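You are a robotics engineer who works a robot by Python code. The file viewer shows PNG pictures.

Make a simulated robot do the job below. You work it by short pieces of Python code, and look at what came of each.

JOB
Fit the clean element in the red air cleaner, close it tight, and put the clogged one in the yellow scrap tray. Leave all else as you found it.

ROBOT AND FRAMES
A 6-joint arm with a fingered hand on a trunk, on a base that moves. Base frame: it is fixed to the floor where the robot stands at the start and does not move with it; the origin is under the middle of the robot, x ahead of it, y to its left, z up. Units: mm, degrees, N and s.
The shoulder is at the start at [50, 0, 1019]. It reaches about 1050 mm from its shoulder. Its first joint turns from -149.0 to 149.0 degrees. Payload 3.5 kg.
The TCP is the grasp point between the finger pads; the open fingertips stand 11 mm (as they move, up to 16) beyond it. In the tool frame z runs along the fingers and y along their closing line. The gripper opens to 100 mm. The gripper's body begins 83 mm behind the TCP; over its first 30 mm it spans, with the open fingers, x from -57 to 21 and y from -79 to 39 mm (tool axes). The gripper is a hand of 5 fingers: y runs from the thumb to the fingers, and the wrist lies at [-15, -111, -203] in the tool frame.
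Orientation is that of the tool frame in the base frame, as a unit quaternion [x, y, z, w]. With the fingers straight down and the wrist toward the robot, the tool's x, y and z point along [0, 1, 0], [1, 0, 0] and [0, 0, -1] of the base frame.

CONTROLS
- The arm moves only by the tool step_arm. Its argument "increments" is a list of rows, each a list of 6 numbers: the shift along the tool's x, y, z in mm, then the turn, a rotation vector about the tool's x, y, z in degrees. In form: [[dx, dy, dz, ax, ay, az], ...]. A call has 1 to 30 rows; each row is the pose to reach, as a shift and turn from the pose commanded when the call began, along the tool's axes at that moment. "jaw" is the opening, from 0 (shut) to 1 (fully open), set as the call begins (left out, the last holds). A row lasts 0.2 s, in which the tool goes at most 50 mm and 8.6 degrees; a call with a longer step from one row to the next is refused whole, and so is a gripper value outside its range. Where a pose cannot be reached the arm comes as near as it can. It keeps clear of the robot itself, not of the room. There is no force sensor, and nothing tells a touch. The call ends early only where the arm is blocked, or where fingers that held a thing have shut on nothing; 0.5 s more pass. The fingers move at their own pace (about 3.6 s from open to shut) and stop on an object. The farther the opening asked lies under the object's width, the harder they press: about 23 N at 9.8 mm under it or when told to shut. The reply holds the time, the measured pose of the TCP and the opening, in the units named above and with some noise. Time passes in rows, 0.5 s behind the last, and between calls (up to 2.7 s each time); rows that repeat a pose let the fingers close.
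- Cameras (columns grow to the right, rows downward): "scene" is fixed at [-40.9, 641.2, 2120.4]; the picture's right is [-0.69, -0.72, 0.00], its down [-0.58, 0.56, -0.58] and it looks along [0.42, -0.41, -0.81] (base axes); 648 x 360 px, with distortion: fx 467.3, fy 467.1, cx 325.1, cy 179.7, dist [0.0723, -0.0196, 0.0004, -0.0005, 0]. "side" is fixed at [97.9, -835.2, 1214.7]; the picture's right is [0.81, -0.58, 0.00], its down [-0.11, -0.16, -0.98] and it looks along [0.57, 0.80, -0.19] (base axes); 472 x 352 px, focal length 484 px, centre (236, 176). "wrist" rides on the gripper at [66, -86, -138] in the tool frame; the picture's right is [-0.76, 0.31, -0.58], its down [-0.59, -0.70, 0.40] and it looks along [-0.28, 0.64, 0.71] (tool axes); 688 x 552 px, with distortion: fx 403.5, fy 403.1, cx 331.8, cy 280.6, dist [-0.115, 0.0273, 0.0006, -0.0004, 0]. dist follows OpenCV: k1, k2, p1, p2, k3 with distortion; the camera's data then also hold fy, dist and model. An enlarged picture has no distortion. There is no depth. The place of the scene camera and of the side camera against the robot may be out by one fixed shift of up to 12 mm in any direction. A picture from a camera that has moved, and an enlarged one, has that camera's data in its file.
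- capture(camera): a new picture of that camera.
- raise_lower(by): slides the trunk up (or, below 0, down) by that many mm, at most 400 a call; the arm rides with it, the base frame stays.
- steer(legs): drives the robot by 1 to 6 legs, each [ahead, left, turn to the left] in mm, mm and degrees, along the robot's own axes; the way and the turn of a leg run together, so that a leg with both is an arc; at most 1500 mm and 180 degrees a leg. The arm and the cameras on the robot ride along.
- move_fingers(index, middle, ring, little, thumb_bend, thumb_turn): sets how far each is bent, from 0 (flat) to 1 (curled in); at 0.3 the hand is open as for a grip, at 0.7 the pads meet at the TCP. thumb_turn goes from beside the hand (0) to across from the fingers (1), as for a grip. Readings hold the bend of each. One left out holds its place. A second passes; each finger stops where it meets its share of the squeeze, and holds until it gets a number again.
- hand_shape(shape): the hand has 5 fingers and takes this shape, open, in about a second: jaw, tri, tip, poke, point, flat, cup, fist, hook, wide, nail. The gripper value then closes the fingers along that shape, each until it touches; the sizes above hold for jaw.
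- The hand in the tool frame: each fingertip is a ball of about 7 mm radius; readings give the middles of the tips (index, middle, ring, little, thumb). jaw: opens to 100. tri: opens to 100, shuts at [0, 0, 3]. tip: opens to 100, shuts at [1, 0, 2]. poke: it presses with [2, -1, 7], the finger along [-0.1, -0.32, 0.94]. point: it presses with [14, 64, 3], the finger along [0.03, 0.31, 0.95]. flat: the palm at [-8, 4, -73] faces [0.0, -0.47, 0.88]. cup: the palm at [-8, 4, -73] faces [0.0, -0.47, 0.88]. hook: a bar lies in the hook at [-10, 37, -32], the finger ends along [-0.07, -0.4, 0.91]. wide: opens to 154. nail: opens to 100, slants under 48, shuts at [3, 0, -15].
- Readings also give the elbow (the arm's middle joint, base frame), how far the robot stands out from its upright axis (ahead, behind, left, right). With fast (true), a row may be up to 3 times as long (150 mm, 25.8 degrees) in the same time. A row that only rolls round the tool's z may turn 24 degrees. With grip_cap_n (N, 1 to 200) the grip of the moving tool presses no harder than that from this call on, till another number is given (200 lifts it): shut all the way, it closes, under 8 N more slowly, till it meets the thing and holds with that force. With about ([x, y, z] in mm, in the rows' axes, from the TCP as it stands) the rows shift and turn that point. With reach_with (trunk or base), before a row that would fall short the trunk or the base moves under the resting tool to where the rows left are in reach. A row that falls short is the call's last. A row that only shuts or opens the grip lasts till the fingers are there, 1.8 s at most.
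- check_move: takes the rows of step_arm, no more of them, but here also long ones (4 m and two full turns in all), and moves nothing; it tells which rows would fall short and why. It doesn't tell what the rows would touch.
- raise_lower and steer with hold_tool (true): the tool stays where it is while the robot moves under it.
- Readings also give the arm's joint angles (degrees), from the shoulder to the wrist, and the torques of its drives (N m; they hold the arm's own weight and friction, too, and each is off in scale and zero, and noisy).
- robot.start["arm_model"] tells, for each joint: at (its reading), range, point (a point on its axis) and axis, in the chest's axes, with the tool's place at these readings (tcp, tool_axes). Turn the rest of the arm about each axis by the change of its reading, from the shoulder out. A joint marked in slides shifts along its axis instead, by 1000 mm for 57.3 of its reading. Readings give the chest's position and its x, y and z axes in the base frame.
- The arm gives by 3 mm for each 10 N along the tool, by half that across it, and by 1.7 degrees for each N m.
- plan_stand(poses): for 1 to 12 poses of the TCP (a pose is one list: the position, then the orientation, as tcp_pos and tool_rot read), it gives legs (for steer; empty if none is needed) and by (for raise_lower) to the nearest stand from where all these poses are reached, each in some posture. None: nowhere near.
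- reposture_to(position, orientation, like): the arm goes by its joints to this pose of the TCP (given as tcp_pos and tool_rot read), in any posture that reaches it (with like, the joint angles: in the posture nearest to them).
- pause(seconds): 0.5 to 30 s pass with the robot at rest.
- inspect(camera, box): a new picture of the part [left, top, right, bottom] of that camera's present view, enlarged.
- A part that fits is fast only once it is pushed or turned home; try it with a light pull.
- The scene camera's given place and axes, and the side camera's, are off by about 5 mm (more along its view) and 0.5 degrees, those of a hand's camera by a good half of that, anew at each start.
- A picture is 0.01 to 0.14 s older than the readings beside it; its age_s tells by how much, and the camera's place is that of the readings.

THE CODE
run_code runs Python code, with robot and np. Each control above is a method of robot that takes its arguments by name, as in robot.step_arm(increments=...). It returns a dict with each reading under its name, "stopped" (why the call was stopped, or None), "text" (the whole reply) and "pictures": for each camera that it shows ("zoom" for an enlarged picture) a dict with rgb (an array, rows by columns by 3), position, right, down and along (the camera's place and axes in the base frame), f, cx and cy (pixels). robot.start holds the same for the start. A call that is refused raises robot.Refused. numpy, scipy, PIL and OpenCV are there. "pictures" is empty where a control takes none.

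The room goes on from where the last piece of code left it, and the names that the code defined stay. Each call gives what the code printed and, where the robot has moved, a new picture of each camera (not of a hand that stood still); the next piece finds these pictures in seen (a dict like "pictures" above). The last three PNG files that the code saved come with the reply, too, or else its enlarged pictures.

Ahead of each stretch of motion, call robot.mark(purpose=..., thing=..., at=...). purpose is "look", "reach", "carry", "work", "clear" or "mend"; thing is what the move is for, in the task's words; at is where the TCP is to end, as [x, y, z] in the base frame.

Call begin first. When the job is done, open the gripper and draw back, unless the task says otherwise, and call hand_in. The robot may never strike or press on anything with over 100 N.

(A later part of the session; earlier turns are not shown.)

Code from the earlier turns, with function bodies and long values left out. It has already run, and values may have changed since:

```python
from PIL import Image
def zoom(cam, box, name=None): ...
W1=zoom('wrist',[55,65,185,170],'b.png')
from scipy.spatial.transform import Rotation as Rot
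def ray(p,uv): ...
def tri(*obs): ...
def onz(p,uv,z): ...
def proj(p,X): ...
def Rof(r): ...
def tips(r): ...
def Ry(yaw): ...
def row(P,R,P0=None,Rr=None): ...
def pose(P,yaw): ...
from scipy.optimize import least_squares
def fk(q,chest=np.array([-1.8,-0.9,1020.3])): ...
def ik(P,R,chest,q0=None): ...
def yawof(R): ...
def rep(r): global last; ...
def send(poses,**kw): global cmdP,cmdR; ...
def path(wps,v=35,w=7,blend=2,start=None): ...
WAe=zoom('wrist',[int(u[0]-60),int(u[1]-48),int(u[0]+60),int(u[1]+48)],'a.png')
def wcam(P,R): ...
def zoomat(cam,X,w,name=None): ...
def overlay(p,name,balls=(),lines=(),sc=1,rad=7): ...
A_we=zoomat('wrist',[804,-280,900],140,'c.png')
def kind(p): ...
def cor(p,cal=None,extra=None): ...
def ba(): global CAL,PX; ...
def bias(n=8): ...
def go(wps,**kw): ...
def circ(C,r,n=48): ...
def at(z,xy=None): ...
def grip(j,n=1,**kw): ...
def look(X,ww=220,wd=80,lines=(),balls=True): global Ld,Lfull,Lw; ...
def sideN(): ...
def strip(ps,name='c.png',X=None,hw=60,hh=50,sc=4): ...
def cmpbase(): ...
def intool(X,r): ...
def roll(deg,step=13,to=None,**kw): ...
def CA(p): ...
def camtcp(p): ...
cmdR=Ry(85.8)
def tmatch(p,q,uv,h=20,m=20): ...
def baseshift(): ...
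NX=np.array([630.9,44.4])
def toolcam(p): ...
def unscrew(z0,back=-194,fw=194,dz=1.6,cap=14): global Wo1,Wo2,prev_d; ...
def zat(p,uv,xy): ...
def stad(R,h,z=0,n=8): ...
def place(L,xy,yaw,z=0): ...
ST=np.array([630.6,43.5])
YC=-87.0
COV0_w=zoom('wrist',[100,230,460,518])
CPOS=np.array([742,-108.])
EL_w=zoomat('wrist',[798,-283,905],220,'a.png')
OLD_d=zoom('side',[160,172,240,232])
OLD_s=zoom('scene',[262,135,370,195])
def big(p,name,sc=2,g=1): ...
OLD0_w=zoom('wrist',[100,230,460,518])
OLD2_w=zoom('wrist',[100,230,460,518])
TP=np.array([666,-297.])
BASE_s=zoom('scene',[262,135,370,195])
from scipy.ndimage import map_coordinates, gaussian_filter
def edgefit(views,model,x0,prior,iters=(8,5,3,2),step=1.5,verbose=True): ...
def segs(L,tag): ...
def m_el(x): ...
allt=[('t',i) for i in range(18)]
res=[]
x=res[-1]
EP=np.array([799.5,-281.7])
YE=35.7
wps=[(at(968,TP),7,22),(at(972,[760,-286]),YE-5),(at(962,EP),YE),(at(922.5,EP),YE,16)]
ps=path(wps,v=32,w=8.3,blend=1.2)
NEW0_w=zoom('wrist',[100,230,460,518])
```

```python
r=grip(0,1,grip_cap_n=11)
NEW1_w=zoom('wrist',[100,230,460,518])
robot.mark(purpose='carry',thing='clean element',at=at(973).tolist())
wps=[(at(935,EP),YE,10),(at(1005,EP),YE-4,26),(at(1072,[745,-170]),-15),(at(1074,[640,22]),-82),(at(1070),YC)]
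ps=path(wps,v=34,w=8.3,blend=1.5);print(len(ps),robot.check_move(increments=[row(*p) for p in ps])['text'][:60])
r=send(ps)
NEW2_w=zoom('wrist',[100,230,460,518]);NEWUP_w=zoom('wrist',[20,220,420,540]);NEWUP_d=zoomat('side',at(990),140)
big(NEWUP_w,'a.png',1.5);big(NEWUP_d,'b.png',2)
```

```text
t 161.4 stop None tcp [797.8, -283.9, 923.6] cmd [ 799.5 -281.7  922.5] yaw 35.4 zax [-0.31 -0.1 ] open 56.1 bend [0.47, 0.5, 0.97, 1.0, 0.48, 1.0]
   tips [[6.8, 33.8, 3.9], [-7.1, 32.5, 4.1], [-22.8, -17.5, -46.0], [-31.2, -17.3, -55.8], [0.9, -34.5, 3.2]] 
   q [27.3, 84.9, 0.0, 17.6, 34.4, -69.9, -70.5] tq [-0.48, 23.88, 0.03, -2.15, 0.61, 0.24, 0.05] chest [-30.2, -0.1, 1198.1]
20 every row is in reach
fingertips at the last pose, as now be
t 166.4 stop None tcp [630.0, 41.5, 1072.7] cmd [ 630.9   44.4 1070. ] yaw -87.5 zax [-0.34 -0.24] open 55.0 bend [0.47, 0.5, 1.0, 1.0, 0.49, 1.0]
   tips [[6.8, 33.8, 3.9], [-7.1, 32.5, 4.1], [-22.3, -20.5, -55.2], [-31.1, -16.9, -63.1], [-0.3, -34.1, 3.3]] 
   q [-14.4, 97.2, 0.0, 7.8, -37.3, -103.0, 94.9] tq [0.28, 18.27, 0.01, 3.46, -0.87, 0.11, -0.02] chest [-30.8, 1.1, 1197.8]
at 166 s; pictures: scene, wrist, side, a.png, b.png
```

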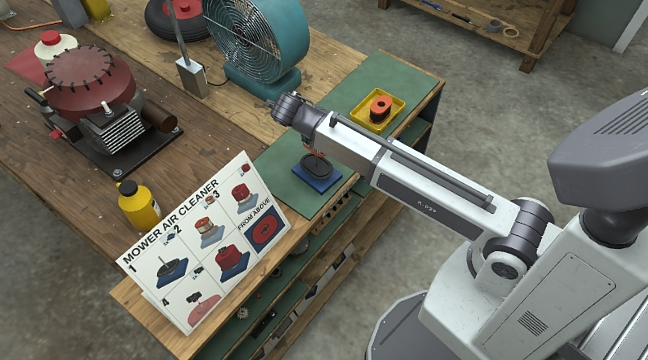

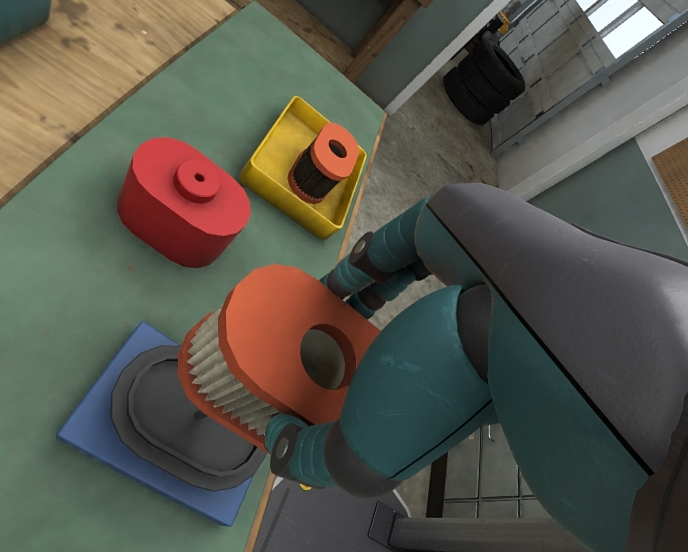

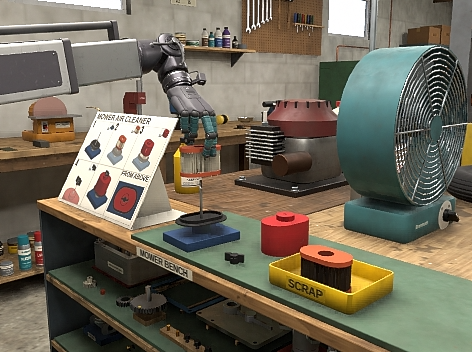

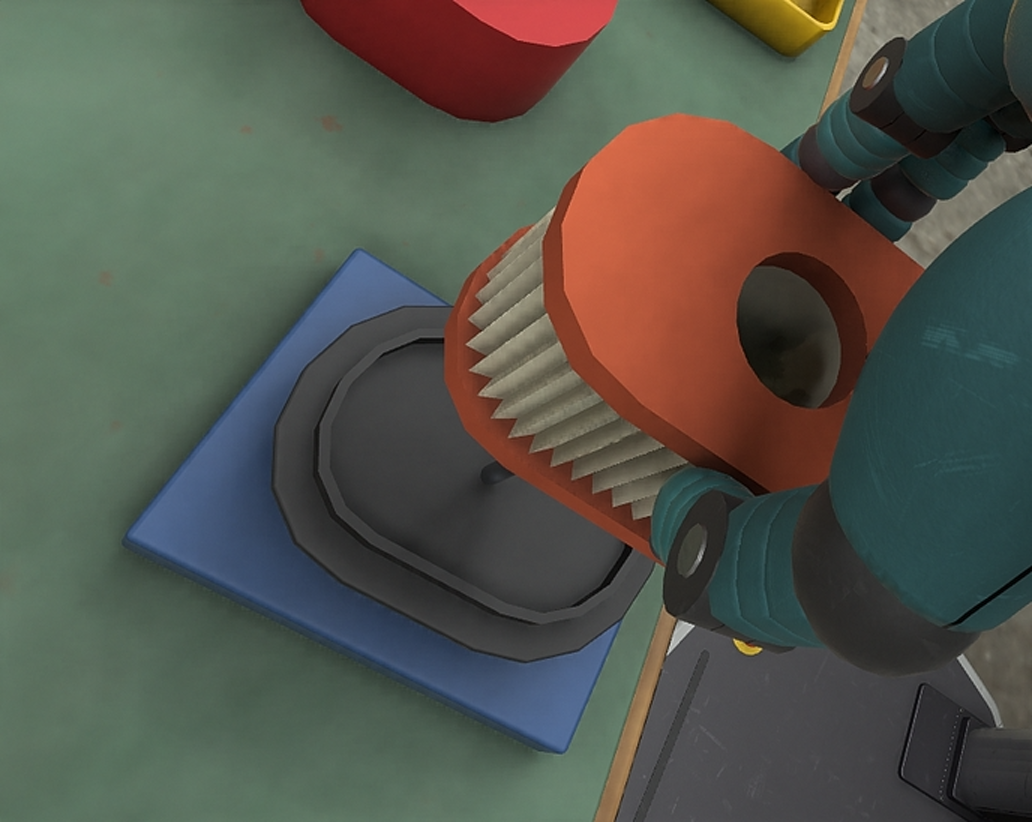

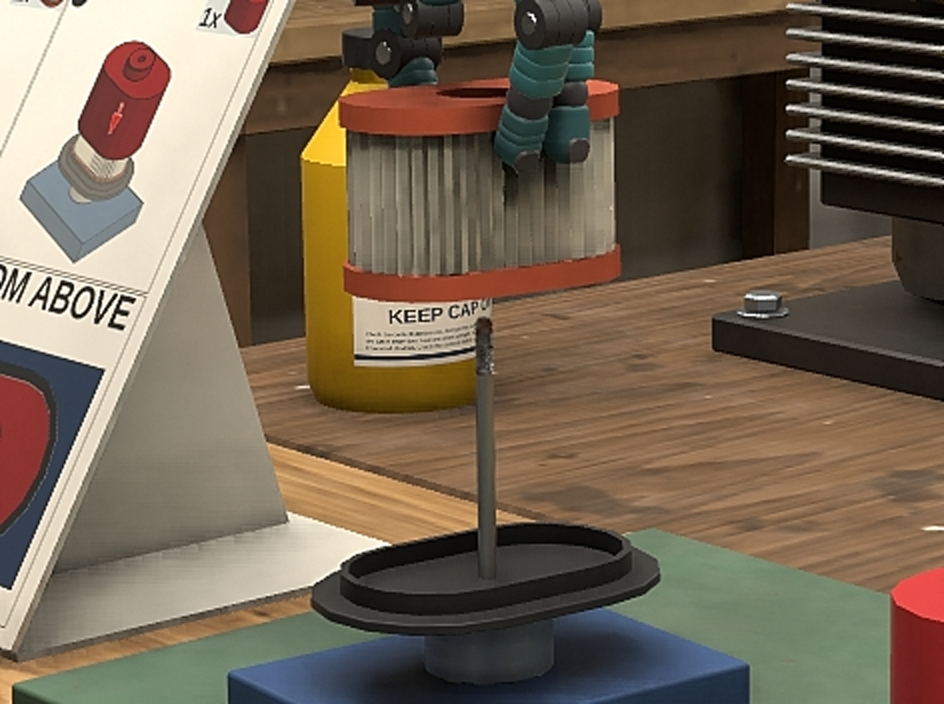

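```python
FL=np.diag([1,-1,-1.])
def upcam(p):
    q=toolcam(p)
    for k in ('position','right','down','along'): q[k]=FL@q[k]
    return q
def xf(L,x): return Rot.from_rotvec(x[3:6],degrees=True).apply(L)+x[:3]
ER,EH,EHT,EHOLE=28.15,19.4,62.3,13.6
def el_lines(x):
    R,h,H,hr=(x[6:10] if len(x)>6 else (ER,EH,EHT,EHOLE))
    return {'t':xf(stad(R,h,H),x),'b':xf(stad(R,h,0),x),'h':xf(circ([0,0,H],hr,24),x),'u':xf(stad(R,h,H-8),x),'c':xf(stad(R,h,8),x)}
def mk(fn):
    def m(x):
        d={}
        for k,L in fn(x).items(): d.update(segs(L,k))
        return d
    return m
def ids(**kw): return [(k,i) for k,v in kw.items() for i in v]
EI=ids(t=[0,1,2,3,4,5,6,7,8,17],h=list(range(0,9))+list(range(15,24)),b=[4,5,6,7,8])
xn0=edgefit([(upcam(NEW0_w),EI)],mk(el_lines),[0,0,-53,0,0,0,ER,EH,EHT,EHOLE],[5,5,5,.05,.05,5,.001,1,2,1],iters=(10,6,4,2,2))
EH,EHT,EHOLE=xn0[7:10]
xo0=edgefit([(upcam(OLD0_w),ids(t=[0,1,2,3,4,5,6,7,8,17],h=list(range(0,9))+list(range(17,24))))],mk(el_lines),np.r_[xn0[:3]+[0,1,0],0,0,0],[5,5,5,.02,.02,5],iters=(6,4,2,2))
xo2=edgefit([(upcam(OLD2_w),EI)],mk(el_lines),xo0,[5,5,5,5,5,5],iters=(7,4,2,2))
xn2=edgefit([(upcam(NEW2_w),EI)],mk(el_lines),xn0[:6],[5,5,5,5,5,5],iters=(7,4,2,2))
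overlay(upcam(NEW0_w),'a.png',(),[v for k,v in el_lines(xn0).items() if k in 'tbh'],1.5)
overlay(upcam(OLD0_w),'b.png',(),[v for k,v in el_lines(xo0).items() if k in 'tch'],1.5)
overlay(upcam(NEW2_w),'c.png',(),[v for k,v in el_lines(xn2).items() if k in 'tbh'],1.5)
```

```text
fit [  0.76  -0.32 -51.84  -0.01   0.     0.26  28.15  19.44  59.09  13.98] n 184 med 0.24
fit [  0.51   1.03 -52.11   0.    -0.    -0.17] n 134 med 0.25
fit [  1.67   2.62 -50.64   0.11  -0.78  -0.13] n 174 med 0.25
fit [  1.32   0.66 -50.42  -0.03  -0.3   -1.45] n 173 med 0.22
at 166 s; pictures: a.png, b.png, c.png
```

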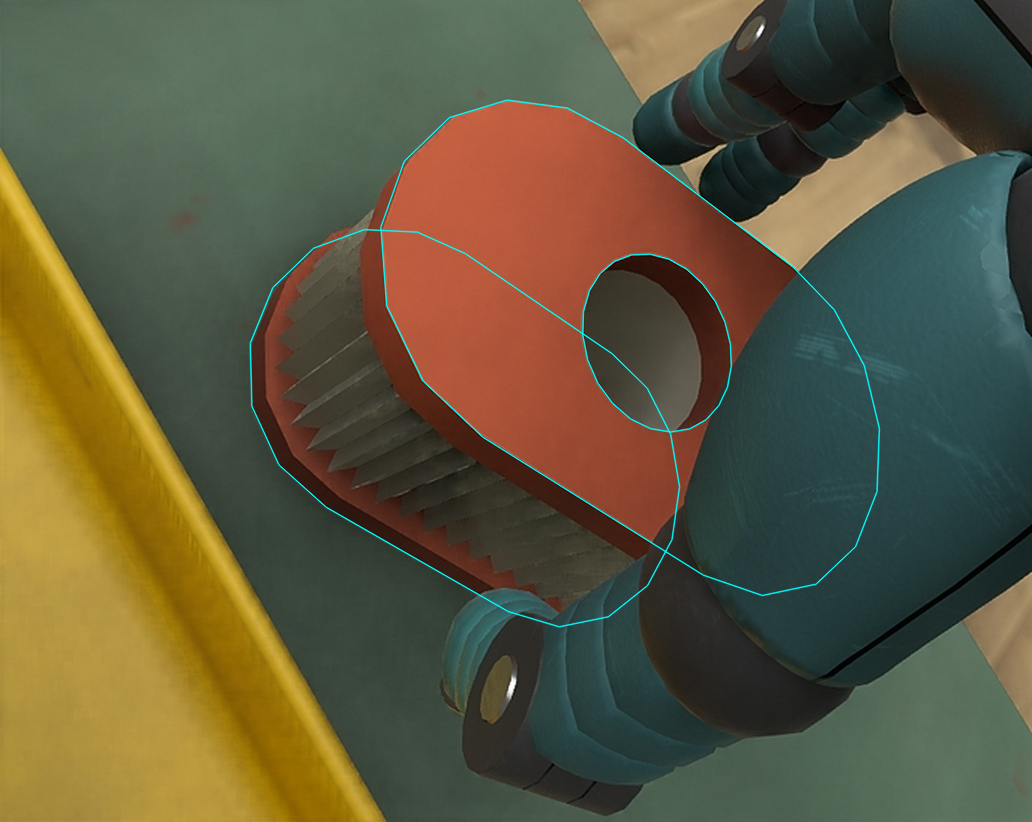

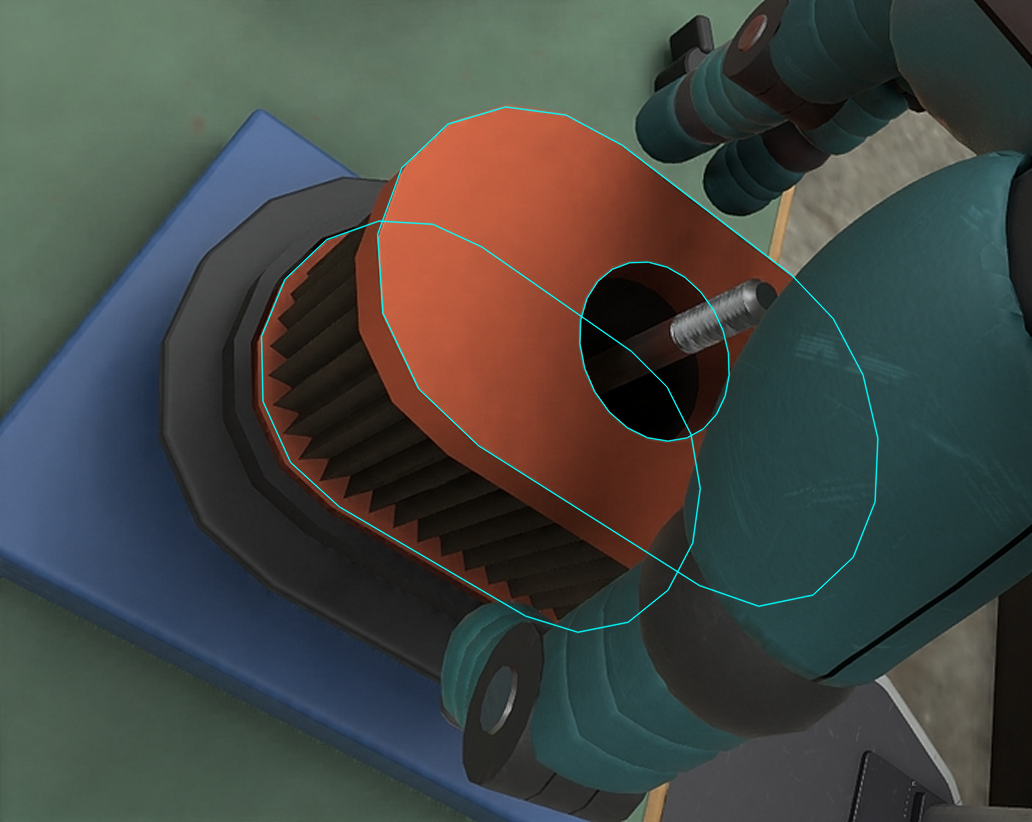

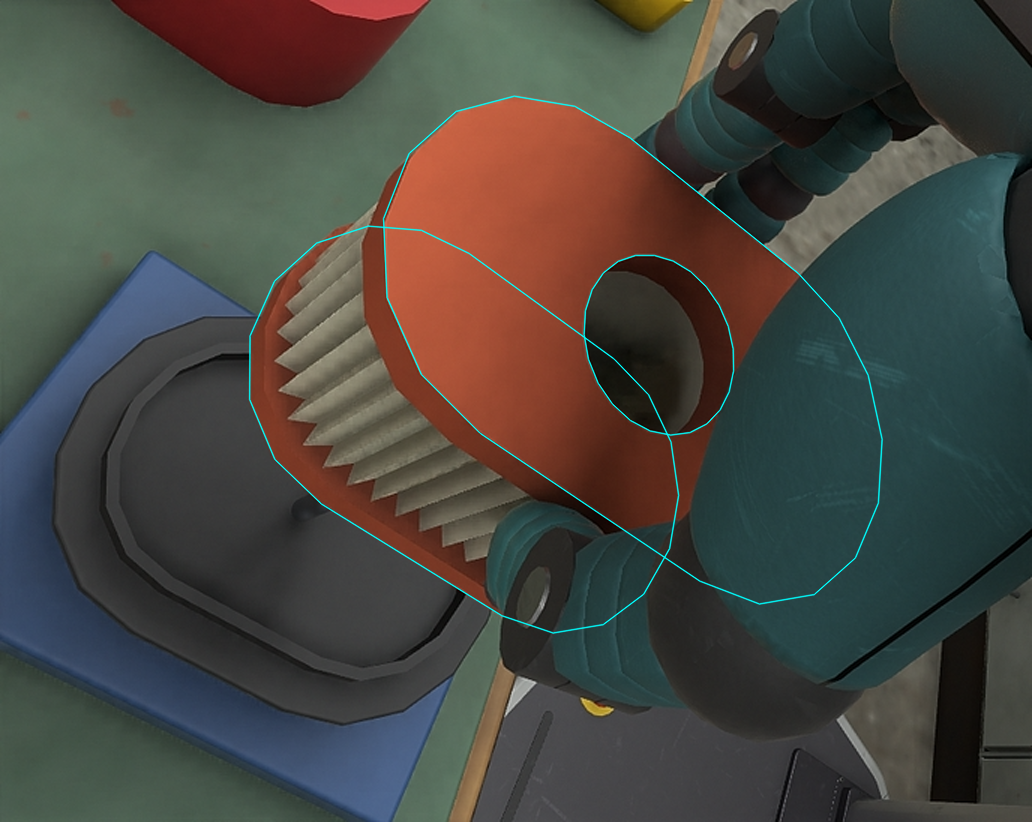

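```python
XY=NX+[-0.6,0.6];Y2=YC+1.3
r=go([(at(1050,XY),Y2,14),(at(983,XY),Y2,18)],blend=1.5)
NEW3_w=zoom('wrist',[100,230,460,518]);NEW3_d=zoom('side',[160,172,240,232]);NEW3_s=zoom('scene',[262,135,370,195])
def base_lines(x):
    FR=x[6] if len(x)>6 else FRAD
    return {'f':xf(stad(FR,EH,-2.5),x),'B':xf(np.array([[69.2,-49,-29],[69.2,49,-29],[-69.2,49,-29]]),x)}
BI=ids(f=[3,4,5,6,7,8])
xb0=edgefit([(upcam(OLD0_w),BI)],mk(base_lines),np.r_[xo0[:3],0,0,0,40],[.3,.3,.01,.01,.01,2,3],iters=(10,6,4,2,2));FRAD=xb0[6]
xb3=edgefit([(upcam(NEW3_w),BI)],mk(base_lines),np.r_[xo0[:3]-[0,0,11.5],0,0,-1.3],[5,5,.01,.01,.01,5],iters=(10,6,4,2,2))
xn3=edgefit([(upcam(NEW3_w),EI)],mk(el_lines),xn2,[5,5,5,5,5,5],iters=(4,2,2))
print('rel old',xo0-xb0[:6]);print('rel new',xn3-xb3)
overlay(upcam(NEW3_w),'a.png',(),[el_lines(xn3)['b'],base_lines(xb3)['f']],1.5)
big(NEW3_d,'b.png',2,.75);big(NEW3_s,'c.png',2,.75)
```

```text
t 168.2 stop None tcp [629.3, 42.8, 985.4] cmd [630.3  45.  983. ] yaw -86.1 zax [ 0.   -0.11] open 55.0 bend [0.47, 0.5, 1.0, 1.0, 0.49, 1.0]
   tips [[6.8, 33.8, 3.9], [-7.1, 32.5, 4.1], [-22.3, -20.5, -55.2], [-31.1, -16.9, -63.1], [-0.3, -34.1, 3.3]] 
   q [-14.5, 89.0, 0.0, 7.3, -36.5, -95.5, 99.1] tq [0.07, 19.03, -0.05, -0.33, -0.9, 0.0, -0.03] chest [-30.8, 1.1, 1197.8]
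fit [  0.94   0.92 -52.11   0.    -0.    -0.11  40.95] n 75 med 0.01
fit [  1.37   0.23 -63.61   0.    -0.    -1.5 ] n 74 med 0.11
fit [  1.27   0.71 -50.37  -0.01  -0.23  -1.48] n 170 med 0.24
rel old [-0.43  0.11 -0.    0.   -0.   -0.06]
rel new [-0.1   0.48 13.25 -0.01 -0.23  0.01]
at 168 s; pictures: scene, wrist, side, a.png, b.png, c.png
```

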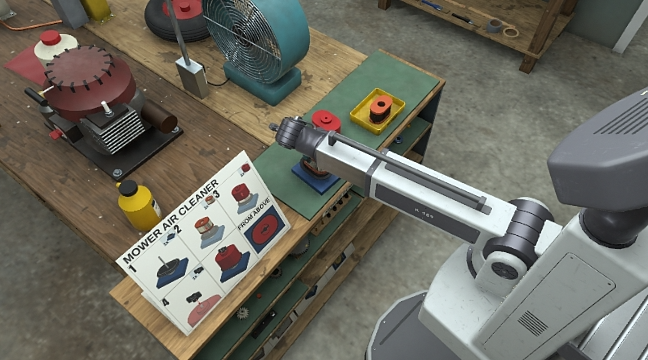

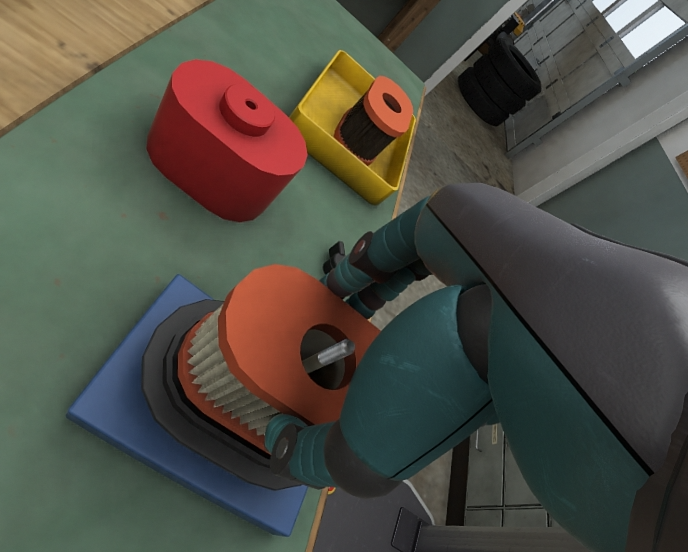

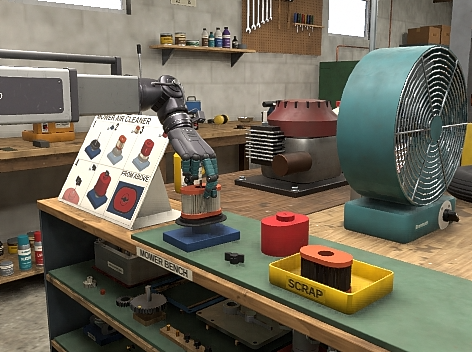

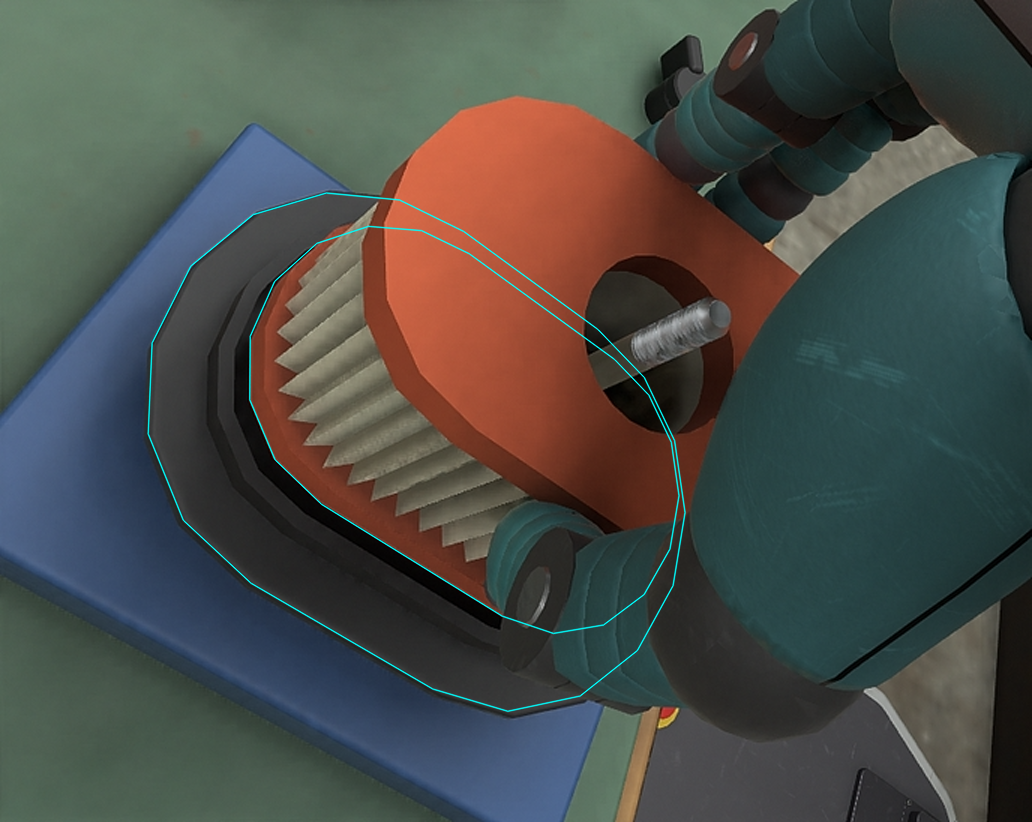

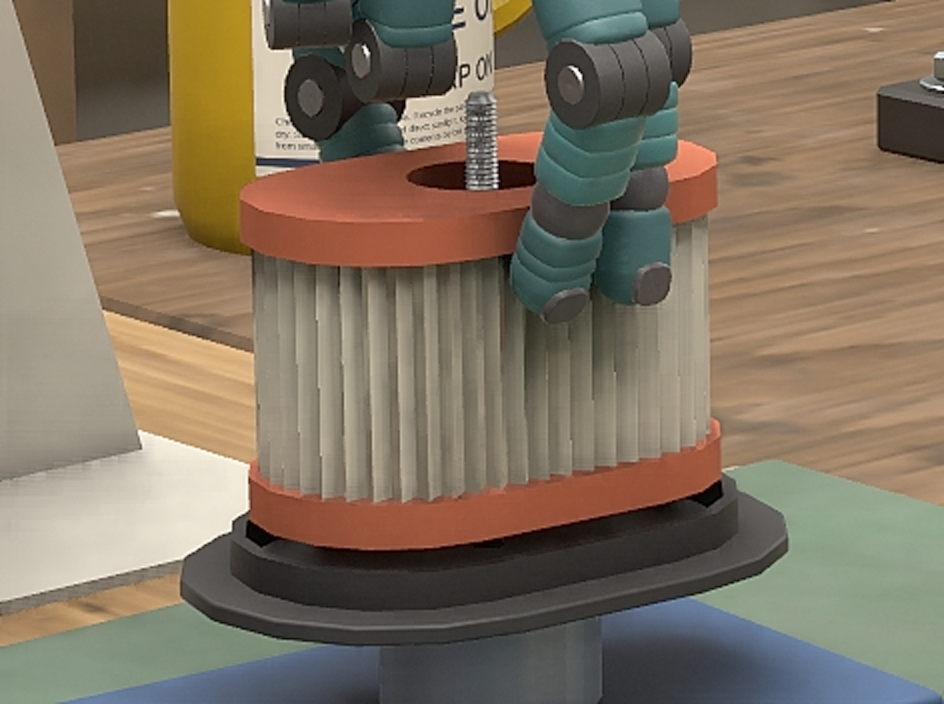

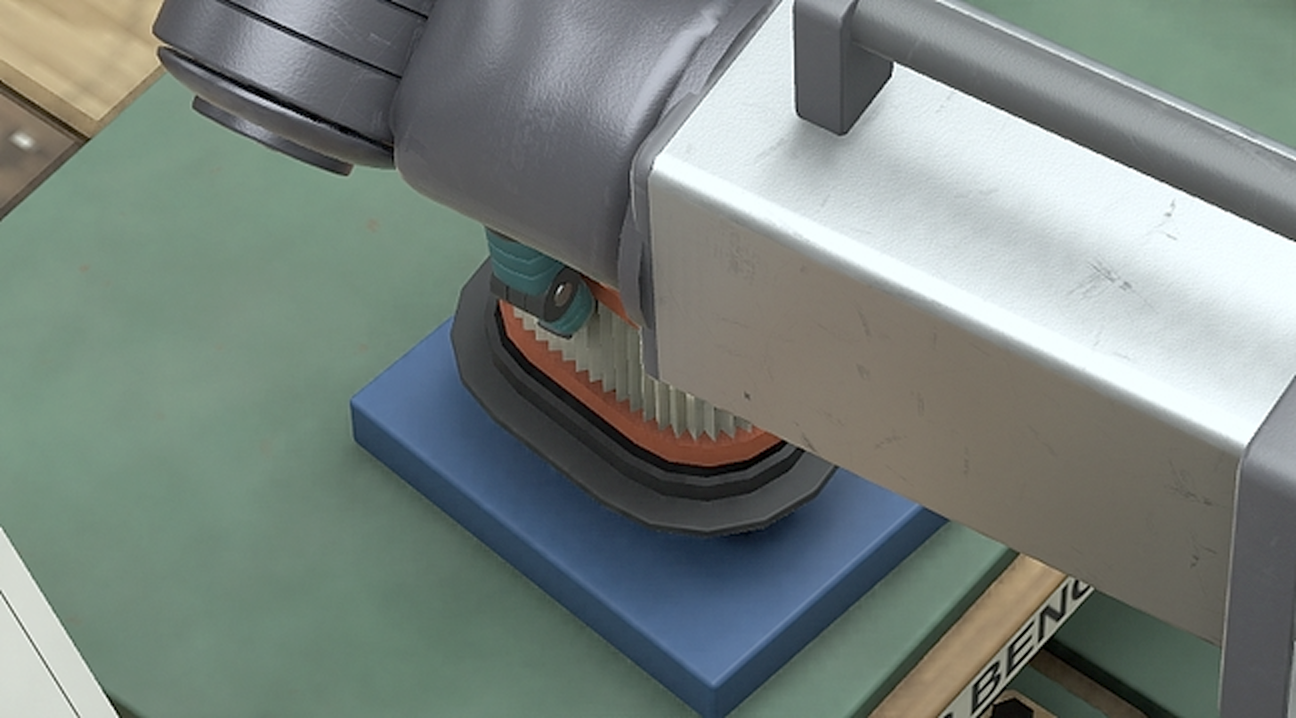

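```python
SI=ids(t=[7,8,9,10,11,12,13,14,15,16,1,2],u=[12,13,14,15,16])
wo=edgefit([(cor(OLD_d),SI),(cor(OLD_s),ids(t=range(18)))],mk(el_lines),np.r_[ST,923.3,0,0,2.7],[5,5,5,.01,.01,3],iters=(5,3,2,2))
wn=edgefit([(cor(NEW3_d),SI),(cor(NEW3_s),ids(b=[7,8,9,10,11,12]))],mk(el_lines),wo+[0,0,10.5,0,0,0],[5,5,5,.01,.01,3],iters=(3,2,2))
print(wn-wo)
hb=edgefit([(cor(NEW3_d),ids(b=[12,13,14,15,16,17,0,1]))],mk(el_lines),wn,[.01,.01,5,.01,.01,.01],iters=(7,3,2,2));print('bottom vs top',hb-wn)
overlay(cor(NEW3_d),'a.png',(),[el_lines(wn)[k] for k in 'tb'],2);overlay(cor(NEW3_s),'b.png',(),[el_lines(wn)[k] for k in 'b'],2);overlay(cor(OLD_s),'c.png',(),[el_lines(wo)[k] for k in 'tc'],2)
```

```text
fit [631.25  45.94 923.19   0.52  -0.     2.5 ] n 282 med 0.26
fit [629.86  45.08 934.1    0.51  -0.     2.51] n 186 med 0.25
[-1.39 -0.87 10.91 -0.   -0.    0.  ]
fit [629.86  45.08 933.02   0.51  -0.     2.51] n 74 med 0.25
bottom vs top [ 0.   -0.   -1.08 -0.   -0.    0.  ]
at 168 s; pictures: a.png, b.png, c.png
```

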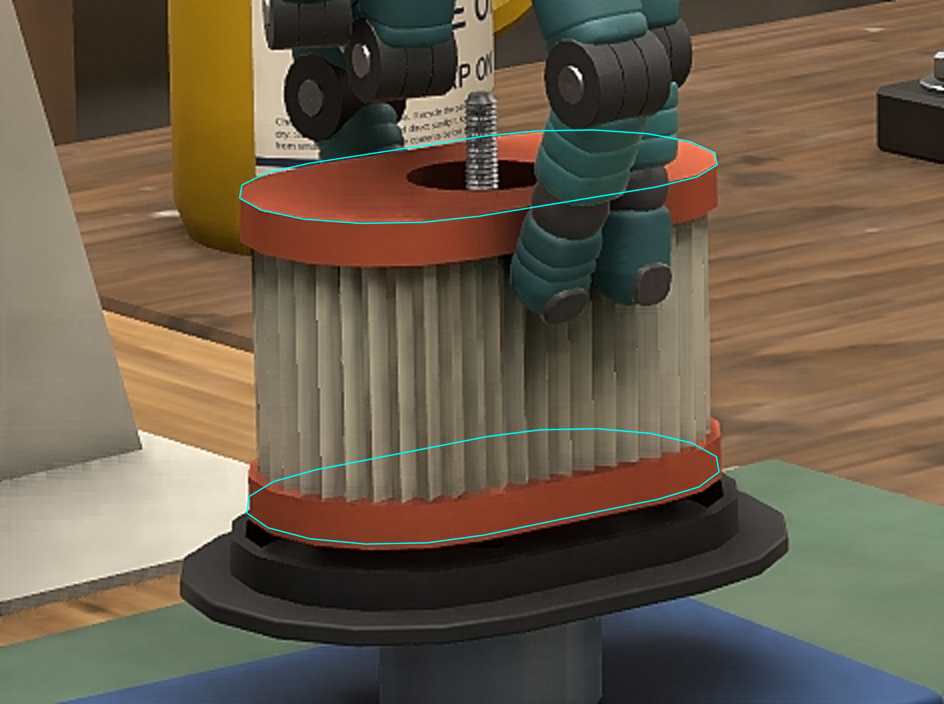

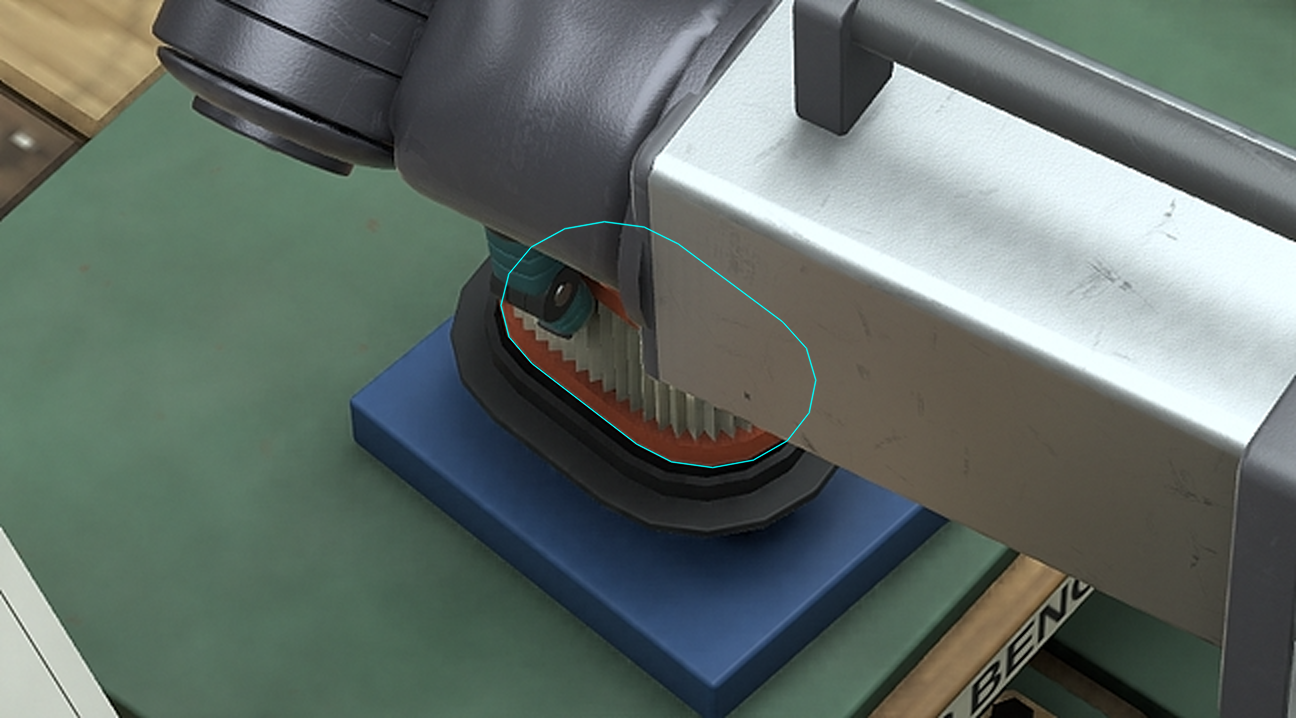

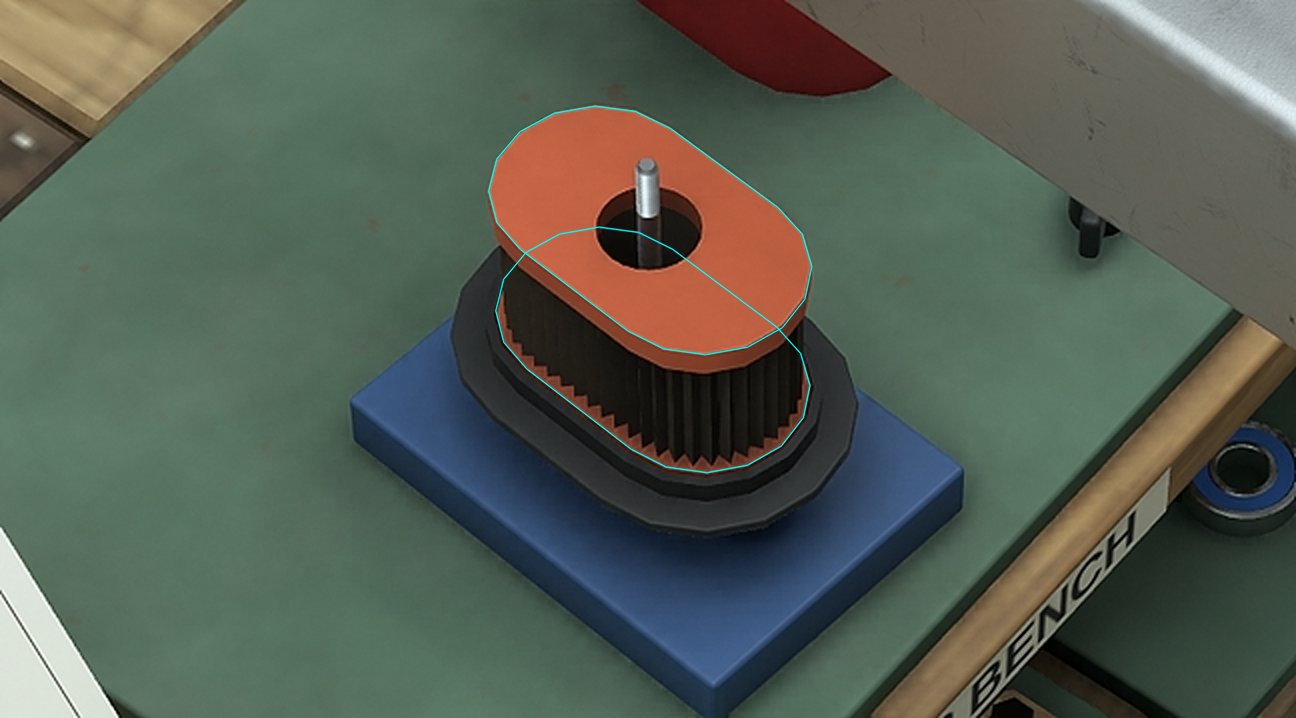

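```python
XY=XY+[0.35,0.75]
r=send([(at(981,XY),cmdR),(at(978,XY),cmdR),(at(974.5,XY),cmdR),(at(971.3,XY),cmdR)])
NEW4_w=zoom('wrist',[100,230,460,518]);NEW4_d=zoom('side',[160,172,240,232])
big(NEW4_w,'a.png',1.5,.8);big(NEW4_d,'b.png',2,.75)
w4=edgefit([(cor(NEW4_d),SI)],mk(el_lines),wo,[.1,.1,5,.5,.5,.1],iters=(5,3,2,2));print(w4-wo)
```

```text
t 169.3 stop None tcp [630.6, 45.2, 972.5] cmd [630.65  45.75 971.3 ] yaw -86.0 zax [ 0.   -0.11] open 55.1 bend [0.47, 0.5, 1.0, 1.0, 0.49, 1.0]
   tips [[6.8, 33.8, 3.9], [-7.1, 32.5, 4.1], [-22.3, -20.5, -55.2], [-31.1, -16.9, -63.1], [-0.8, -32.8, 2.2]] 
   q [-14.7, 87.9, 0.0, 7.4, -36.4, -94.8, 99.8] tq [0.08, 17.59, 0.04, -0.43, -0.54, 0.04, -0.07] chest [-30.9, 1.1, 1197.9]
fit [630.17  45.95 924.     0.01  -0.09   2.51] n 134 med 0.23
[-1.08  0.    0.81 -0.51 -0.09  0.01]
at 169 s; pictures: scene, wrist, side, a.png, b.png
```

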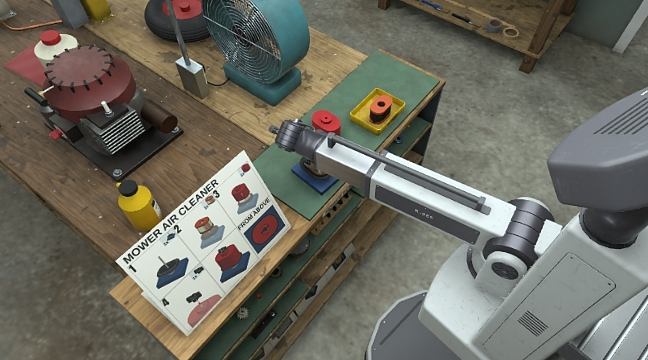

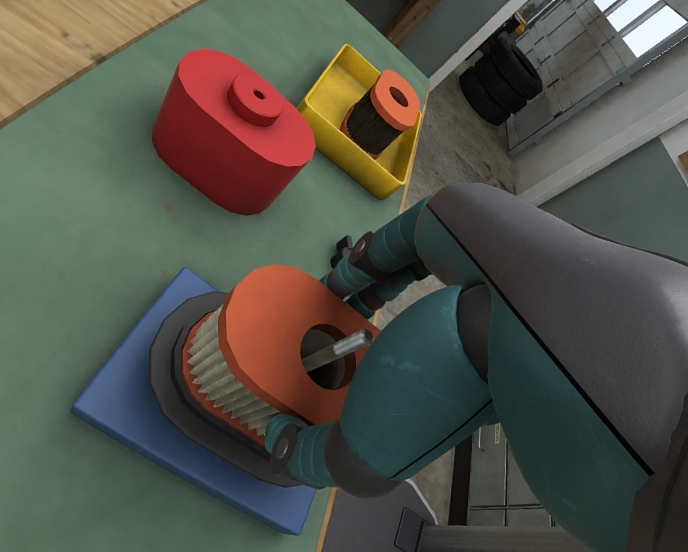

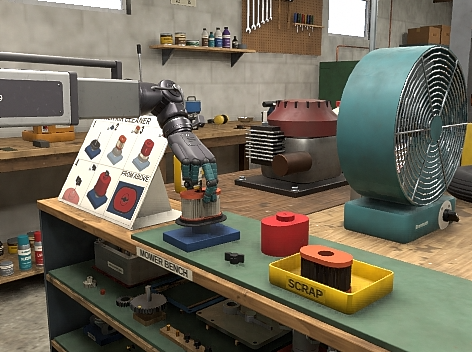

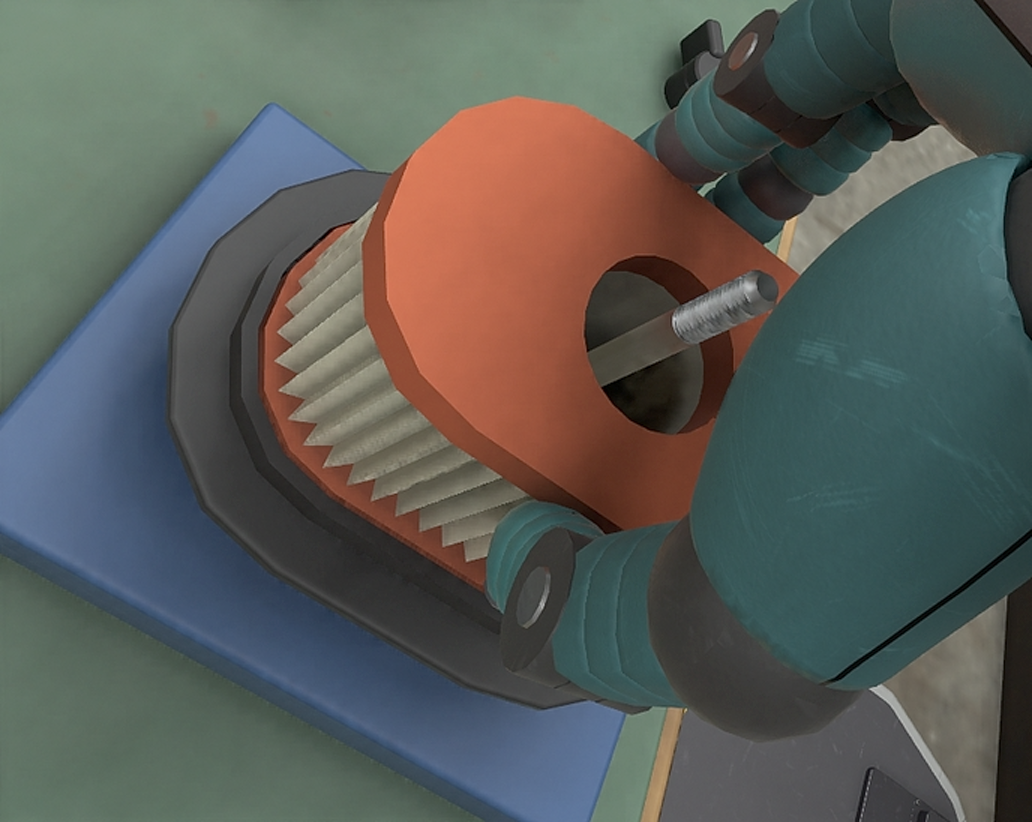

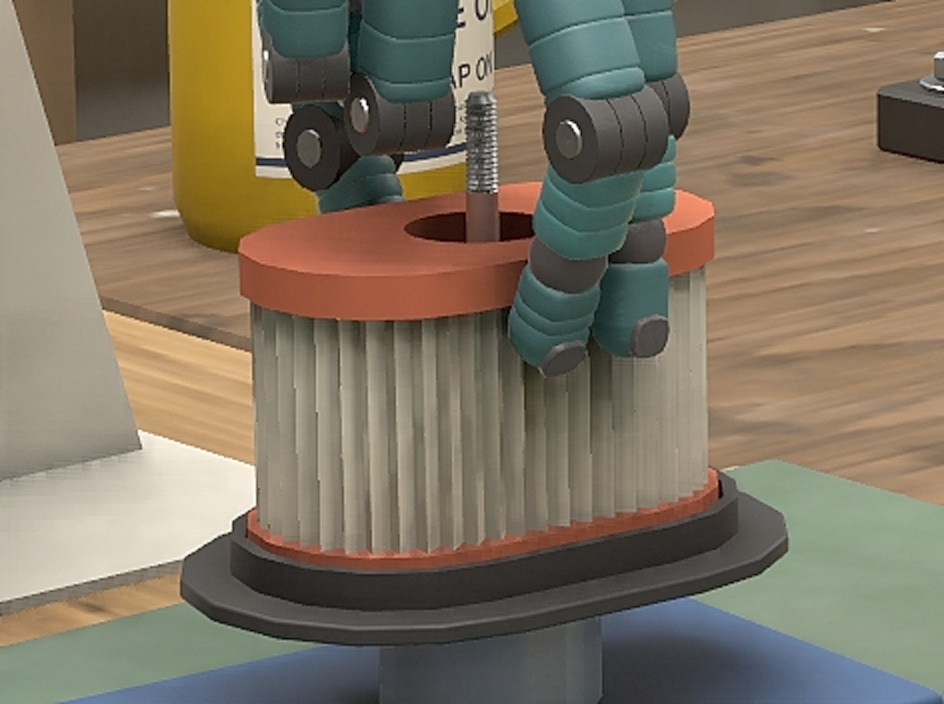

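```python
XY=XY+[0.1,-0.4]
robot.mark(purpose='work',thing='clean element',at=at(971,XY).tolist())
r=send([(at(969.8,XY),cmdR),(at(968.6,XY),cmdR)])
NEW5_d=zoom('side',[160,172,240,232]);big(NEW5_d,'b.png',2,.75)
w5=edgefit([(cor(NEW5_d),SI)],mk(el_lines),wo,[.1,.1,5,.5,.5,.1],iters=(5,3,2,2));print(w5-wo)
```

```text
t 169.9 stop None tcp [629.6, 44.7, 973.3] cmd [630.75  45.35 968.6 ] yaw -86.0 zax [0.11 0.  ] open 55.2 bend [0.47, 0.5, 1.0, 1.0, 0.49, 1.0]
   tips [[6.8, 33.8, 3.9], [-7.1, 32.5, 4.1], [-22.3, -20.5, -55.2], [-31.1, -16.9, -63.1], [-0.8, -32.8, 2.2]] 
   q [-14.6, 87.8, 0.0, 7.4, -36.4, -94.6, 99.8] tq [-0.23, 13.55, 0.08, -0.71, -0.12, -0.1, -0.11] chest [-31.3, 1.1, 1198.0]
fit [629.96  45.95 923.27   0.45   0.06   2.51] n 133 med 0.01
[-1.29  0.    0.08 -0.07  0.06  0.  ]
at 170 s; pictures: scene, wrist, side, b.png
```

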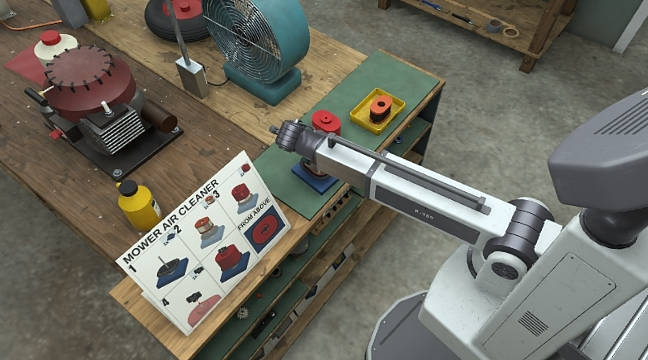

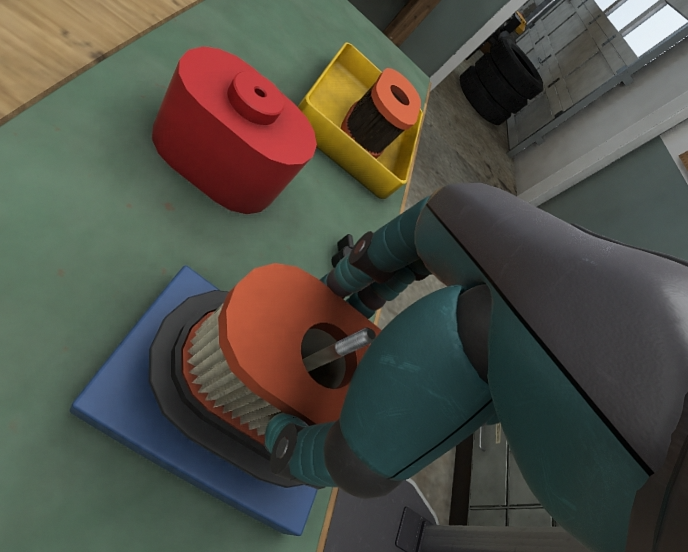

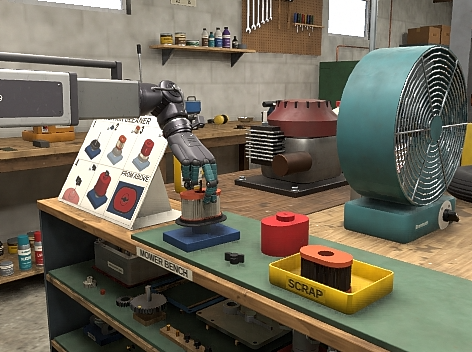

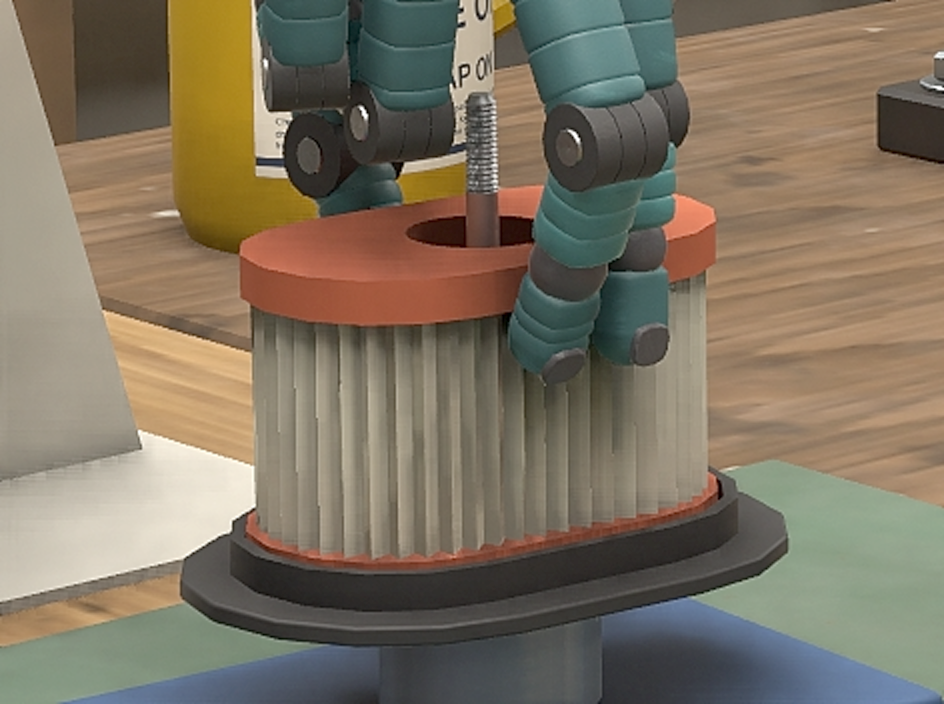

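```python
robot.mark(purpose='clear',thing='clean element',at=at(1030,XY).tolist())
r=grip(0.88,1)
robot.mark(purpose='reach',thing='red cover of the air cleaner',at=at(923,CPOS).tolist())
wps=[(at(1030,XY),YC,24),(at(1030,[690,-35]),YC),(at(975,CPOS),YC),(at(922,CPOS),YC,18)]
ps=path(wps,v=34,blend=1.2);print(len(ps),robot.check_move(increments=[row(*p) for p in ps])['text'][:60])
r=send(ps)
COV5_w=zoom('wrist',[100,230,460,518])
Image.fromarray(np.hstack([COV0_w['rgb'],COV5_w['rgb']])).save('a.png')
NEW6_d=zoom('side',[160,172,240,232]);NEW6_s=zoom('scene',[262,135,370,195]);big(NEW6_d,'b.png',2,.8);big(NEW6_s,'c.png',2,.8)
w6=edgefit([(cor(NEW6_d),SI),(cor(NEW6_s),ids(t=range(18)))],mk(el_lines),wo,[5,5,5,.01,.01,3],iters=(5,3,2,2));print(w6-wo);bs=baseshift()
```

```text
t 171.8 stop None tcp [630.5, 44.7, 969.8] cmd [630.75  45.35 968.6 ] yaw -86.0 zax [ 0.   -0.11] open 88.1 bend [0.35, 0.35, 0.94, 0.96, 0.35, 0.98]
   tips [[7.7, 51.7, 1.6], [-7.7, 51.5, 3.5], [-23.9, -16.6, -41.3], [-32.9, -16.1, -49.4], [-1.4, -52.1, 3.0]] 
   q [-14.6, 87.6, 0.0, 7.4, -36.4, -94.5, 100.0] tq [0.01, 18.06, -0.05, -0.74, -0.88, -0.04, 0.0] chest [-30.9, 1.1, 1197.8]
13 every row is in reach
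fingertips at the last pose, as now be
t 174.9 stop None tcp [740.0, -109.5, 924.0] cmd [ 742. -108.  922.] yaw -87.1 zax [-0.11 -0.  ] open 88.0 bend [0.35, 0.35, 0.93, 0.96, 0.35, 0.98]
   tips [[7.6, 50.0, 2.1], [-7.7, 51.5, 3.5], [-23.9, -16.6, -41.3], [-34.4, -15.7, -48.7], [-1.4, -52.1, 3.0]] 
   q [0.1, 84.1, 0.0, 12.8, -37.2, -83.6, 91.1] tq [-0.12, 21.37, -0.02, -2.12, -0.83, 0.08, 0.02] chest [-30.6, 0.7, 1197.8]
fit [631.18  46.33 923.22   0.52  -0.     2.3 ] n 284 med 0.25
[-0.07  0.38  0.02 -0.   -0.   -0.2 ]
base shift [ 1.84 -2.01  0.26] n 6 rms 0.1
at 175 s; pictures: scene, wrist, side, a.png, b.png, c.png
```

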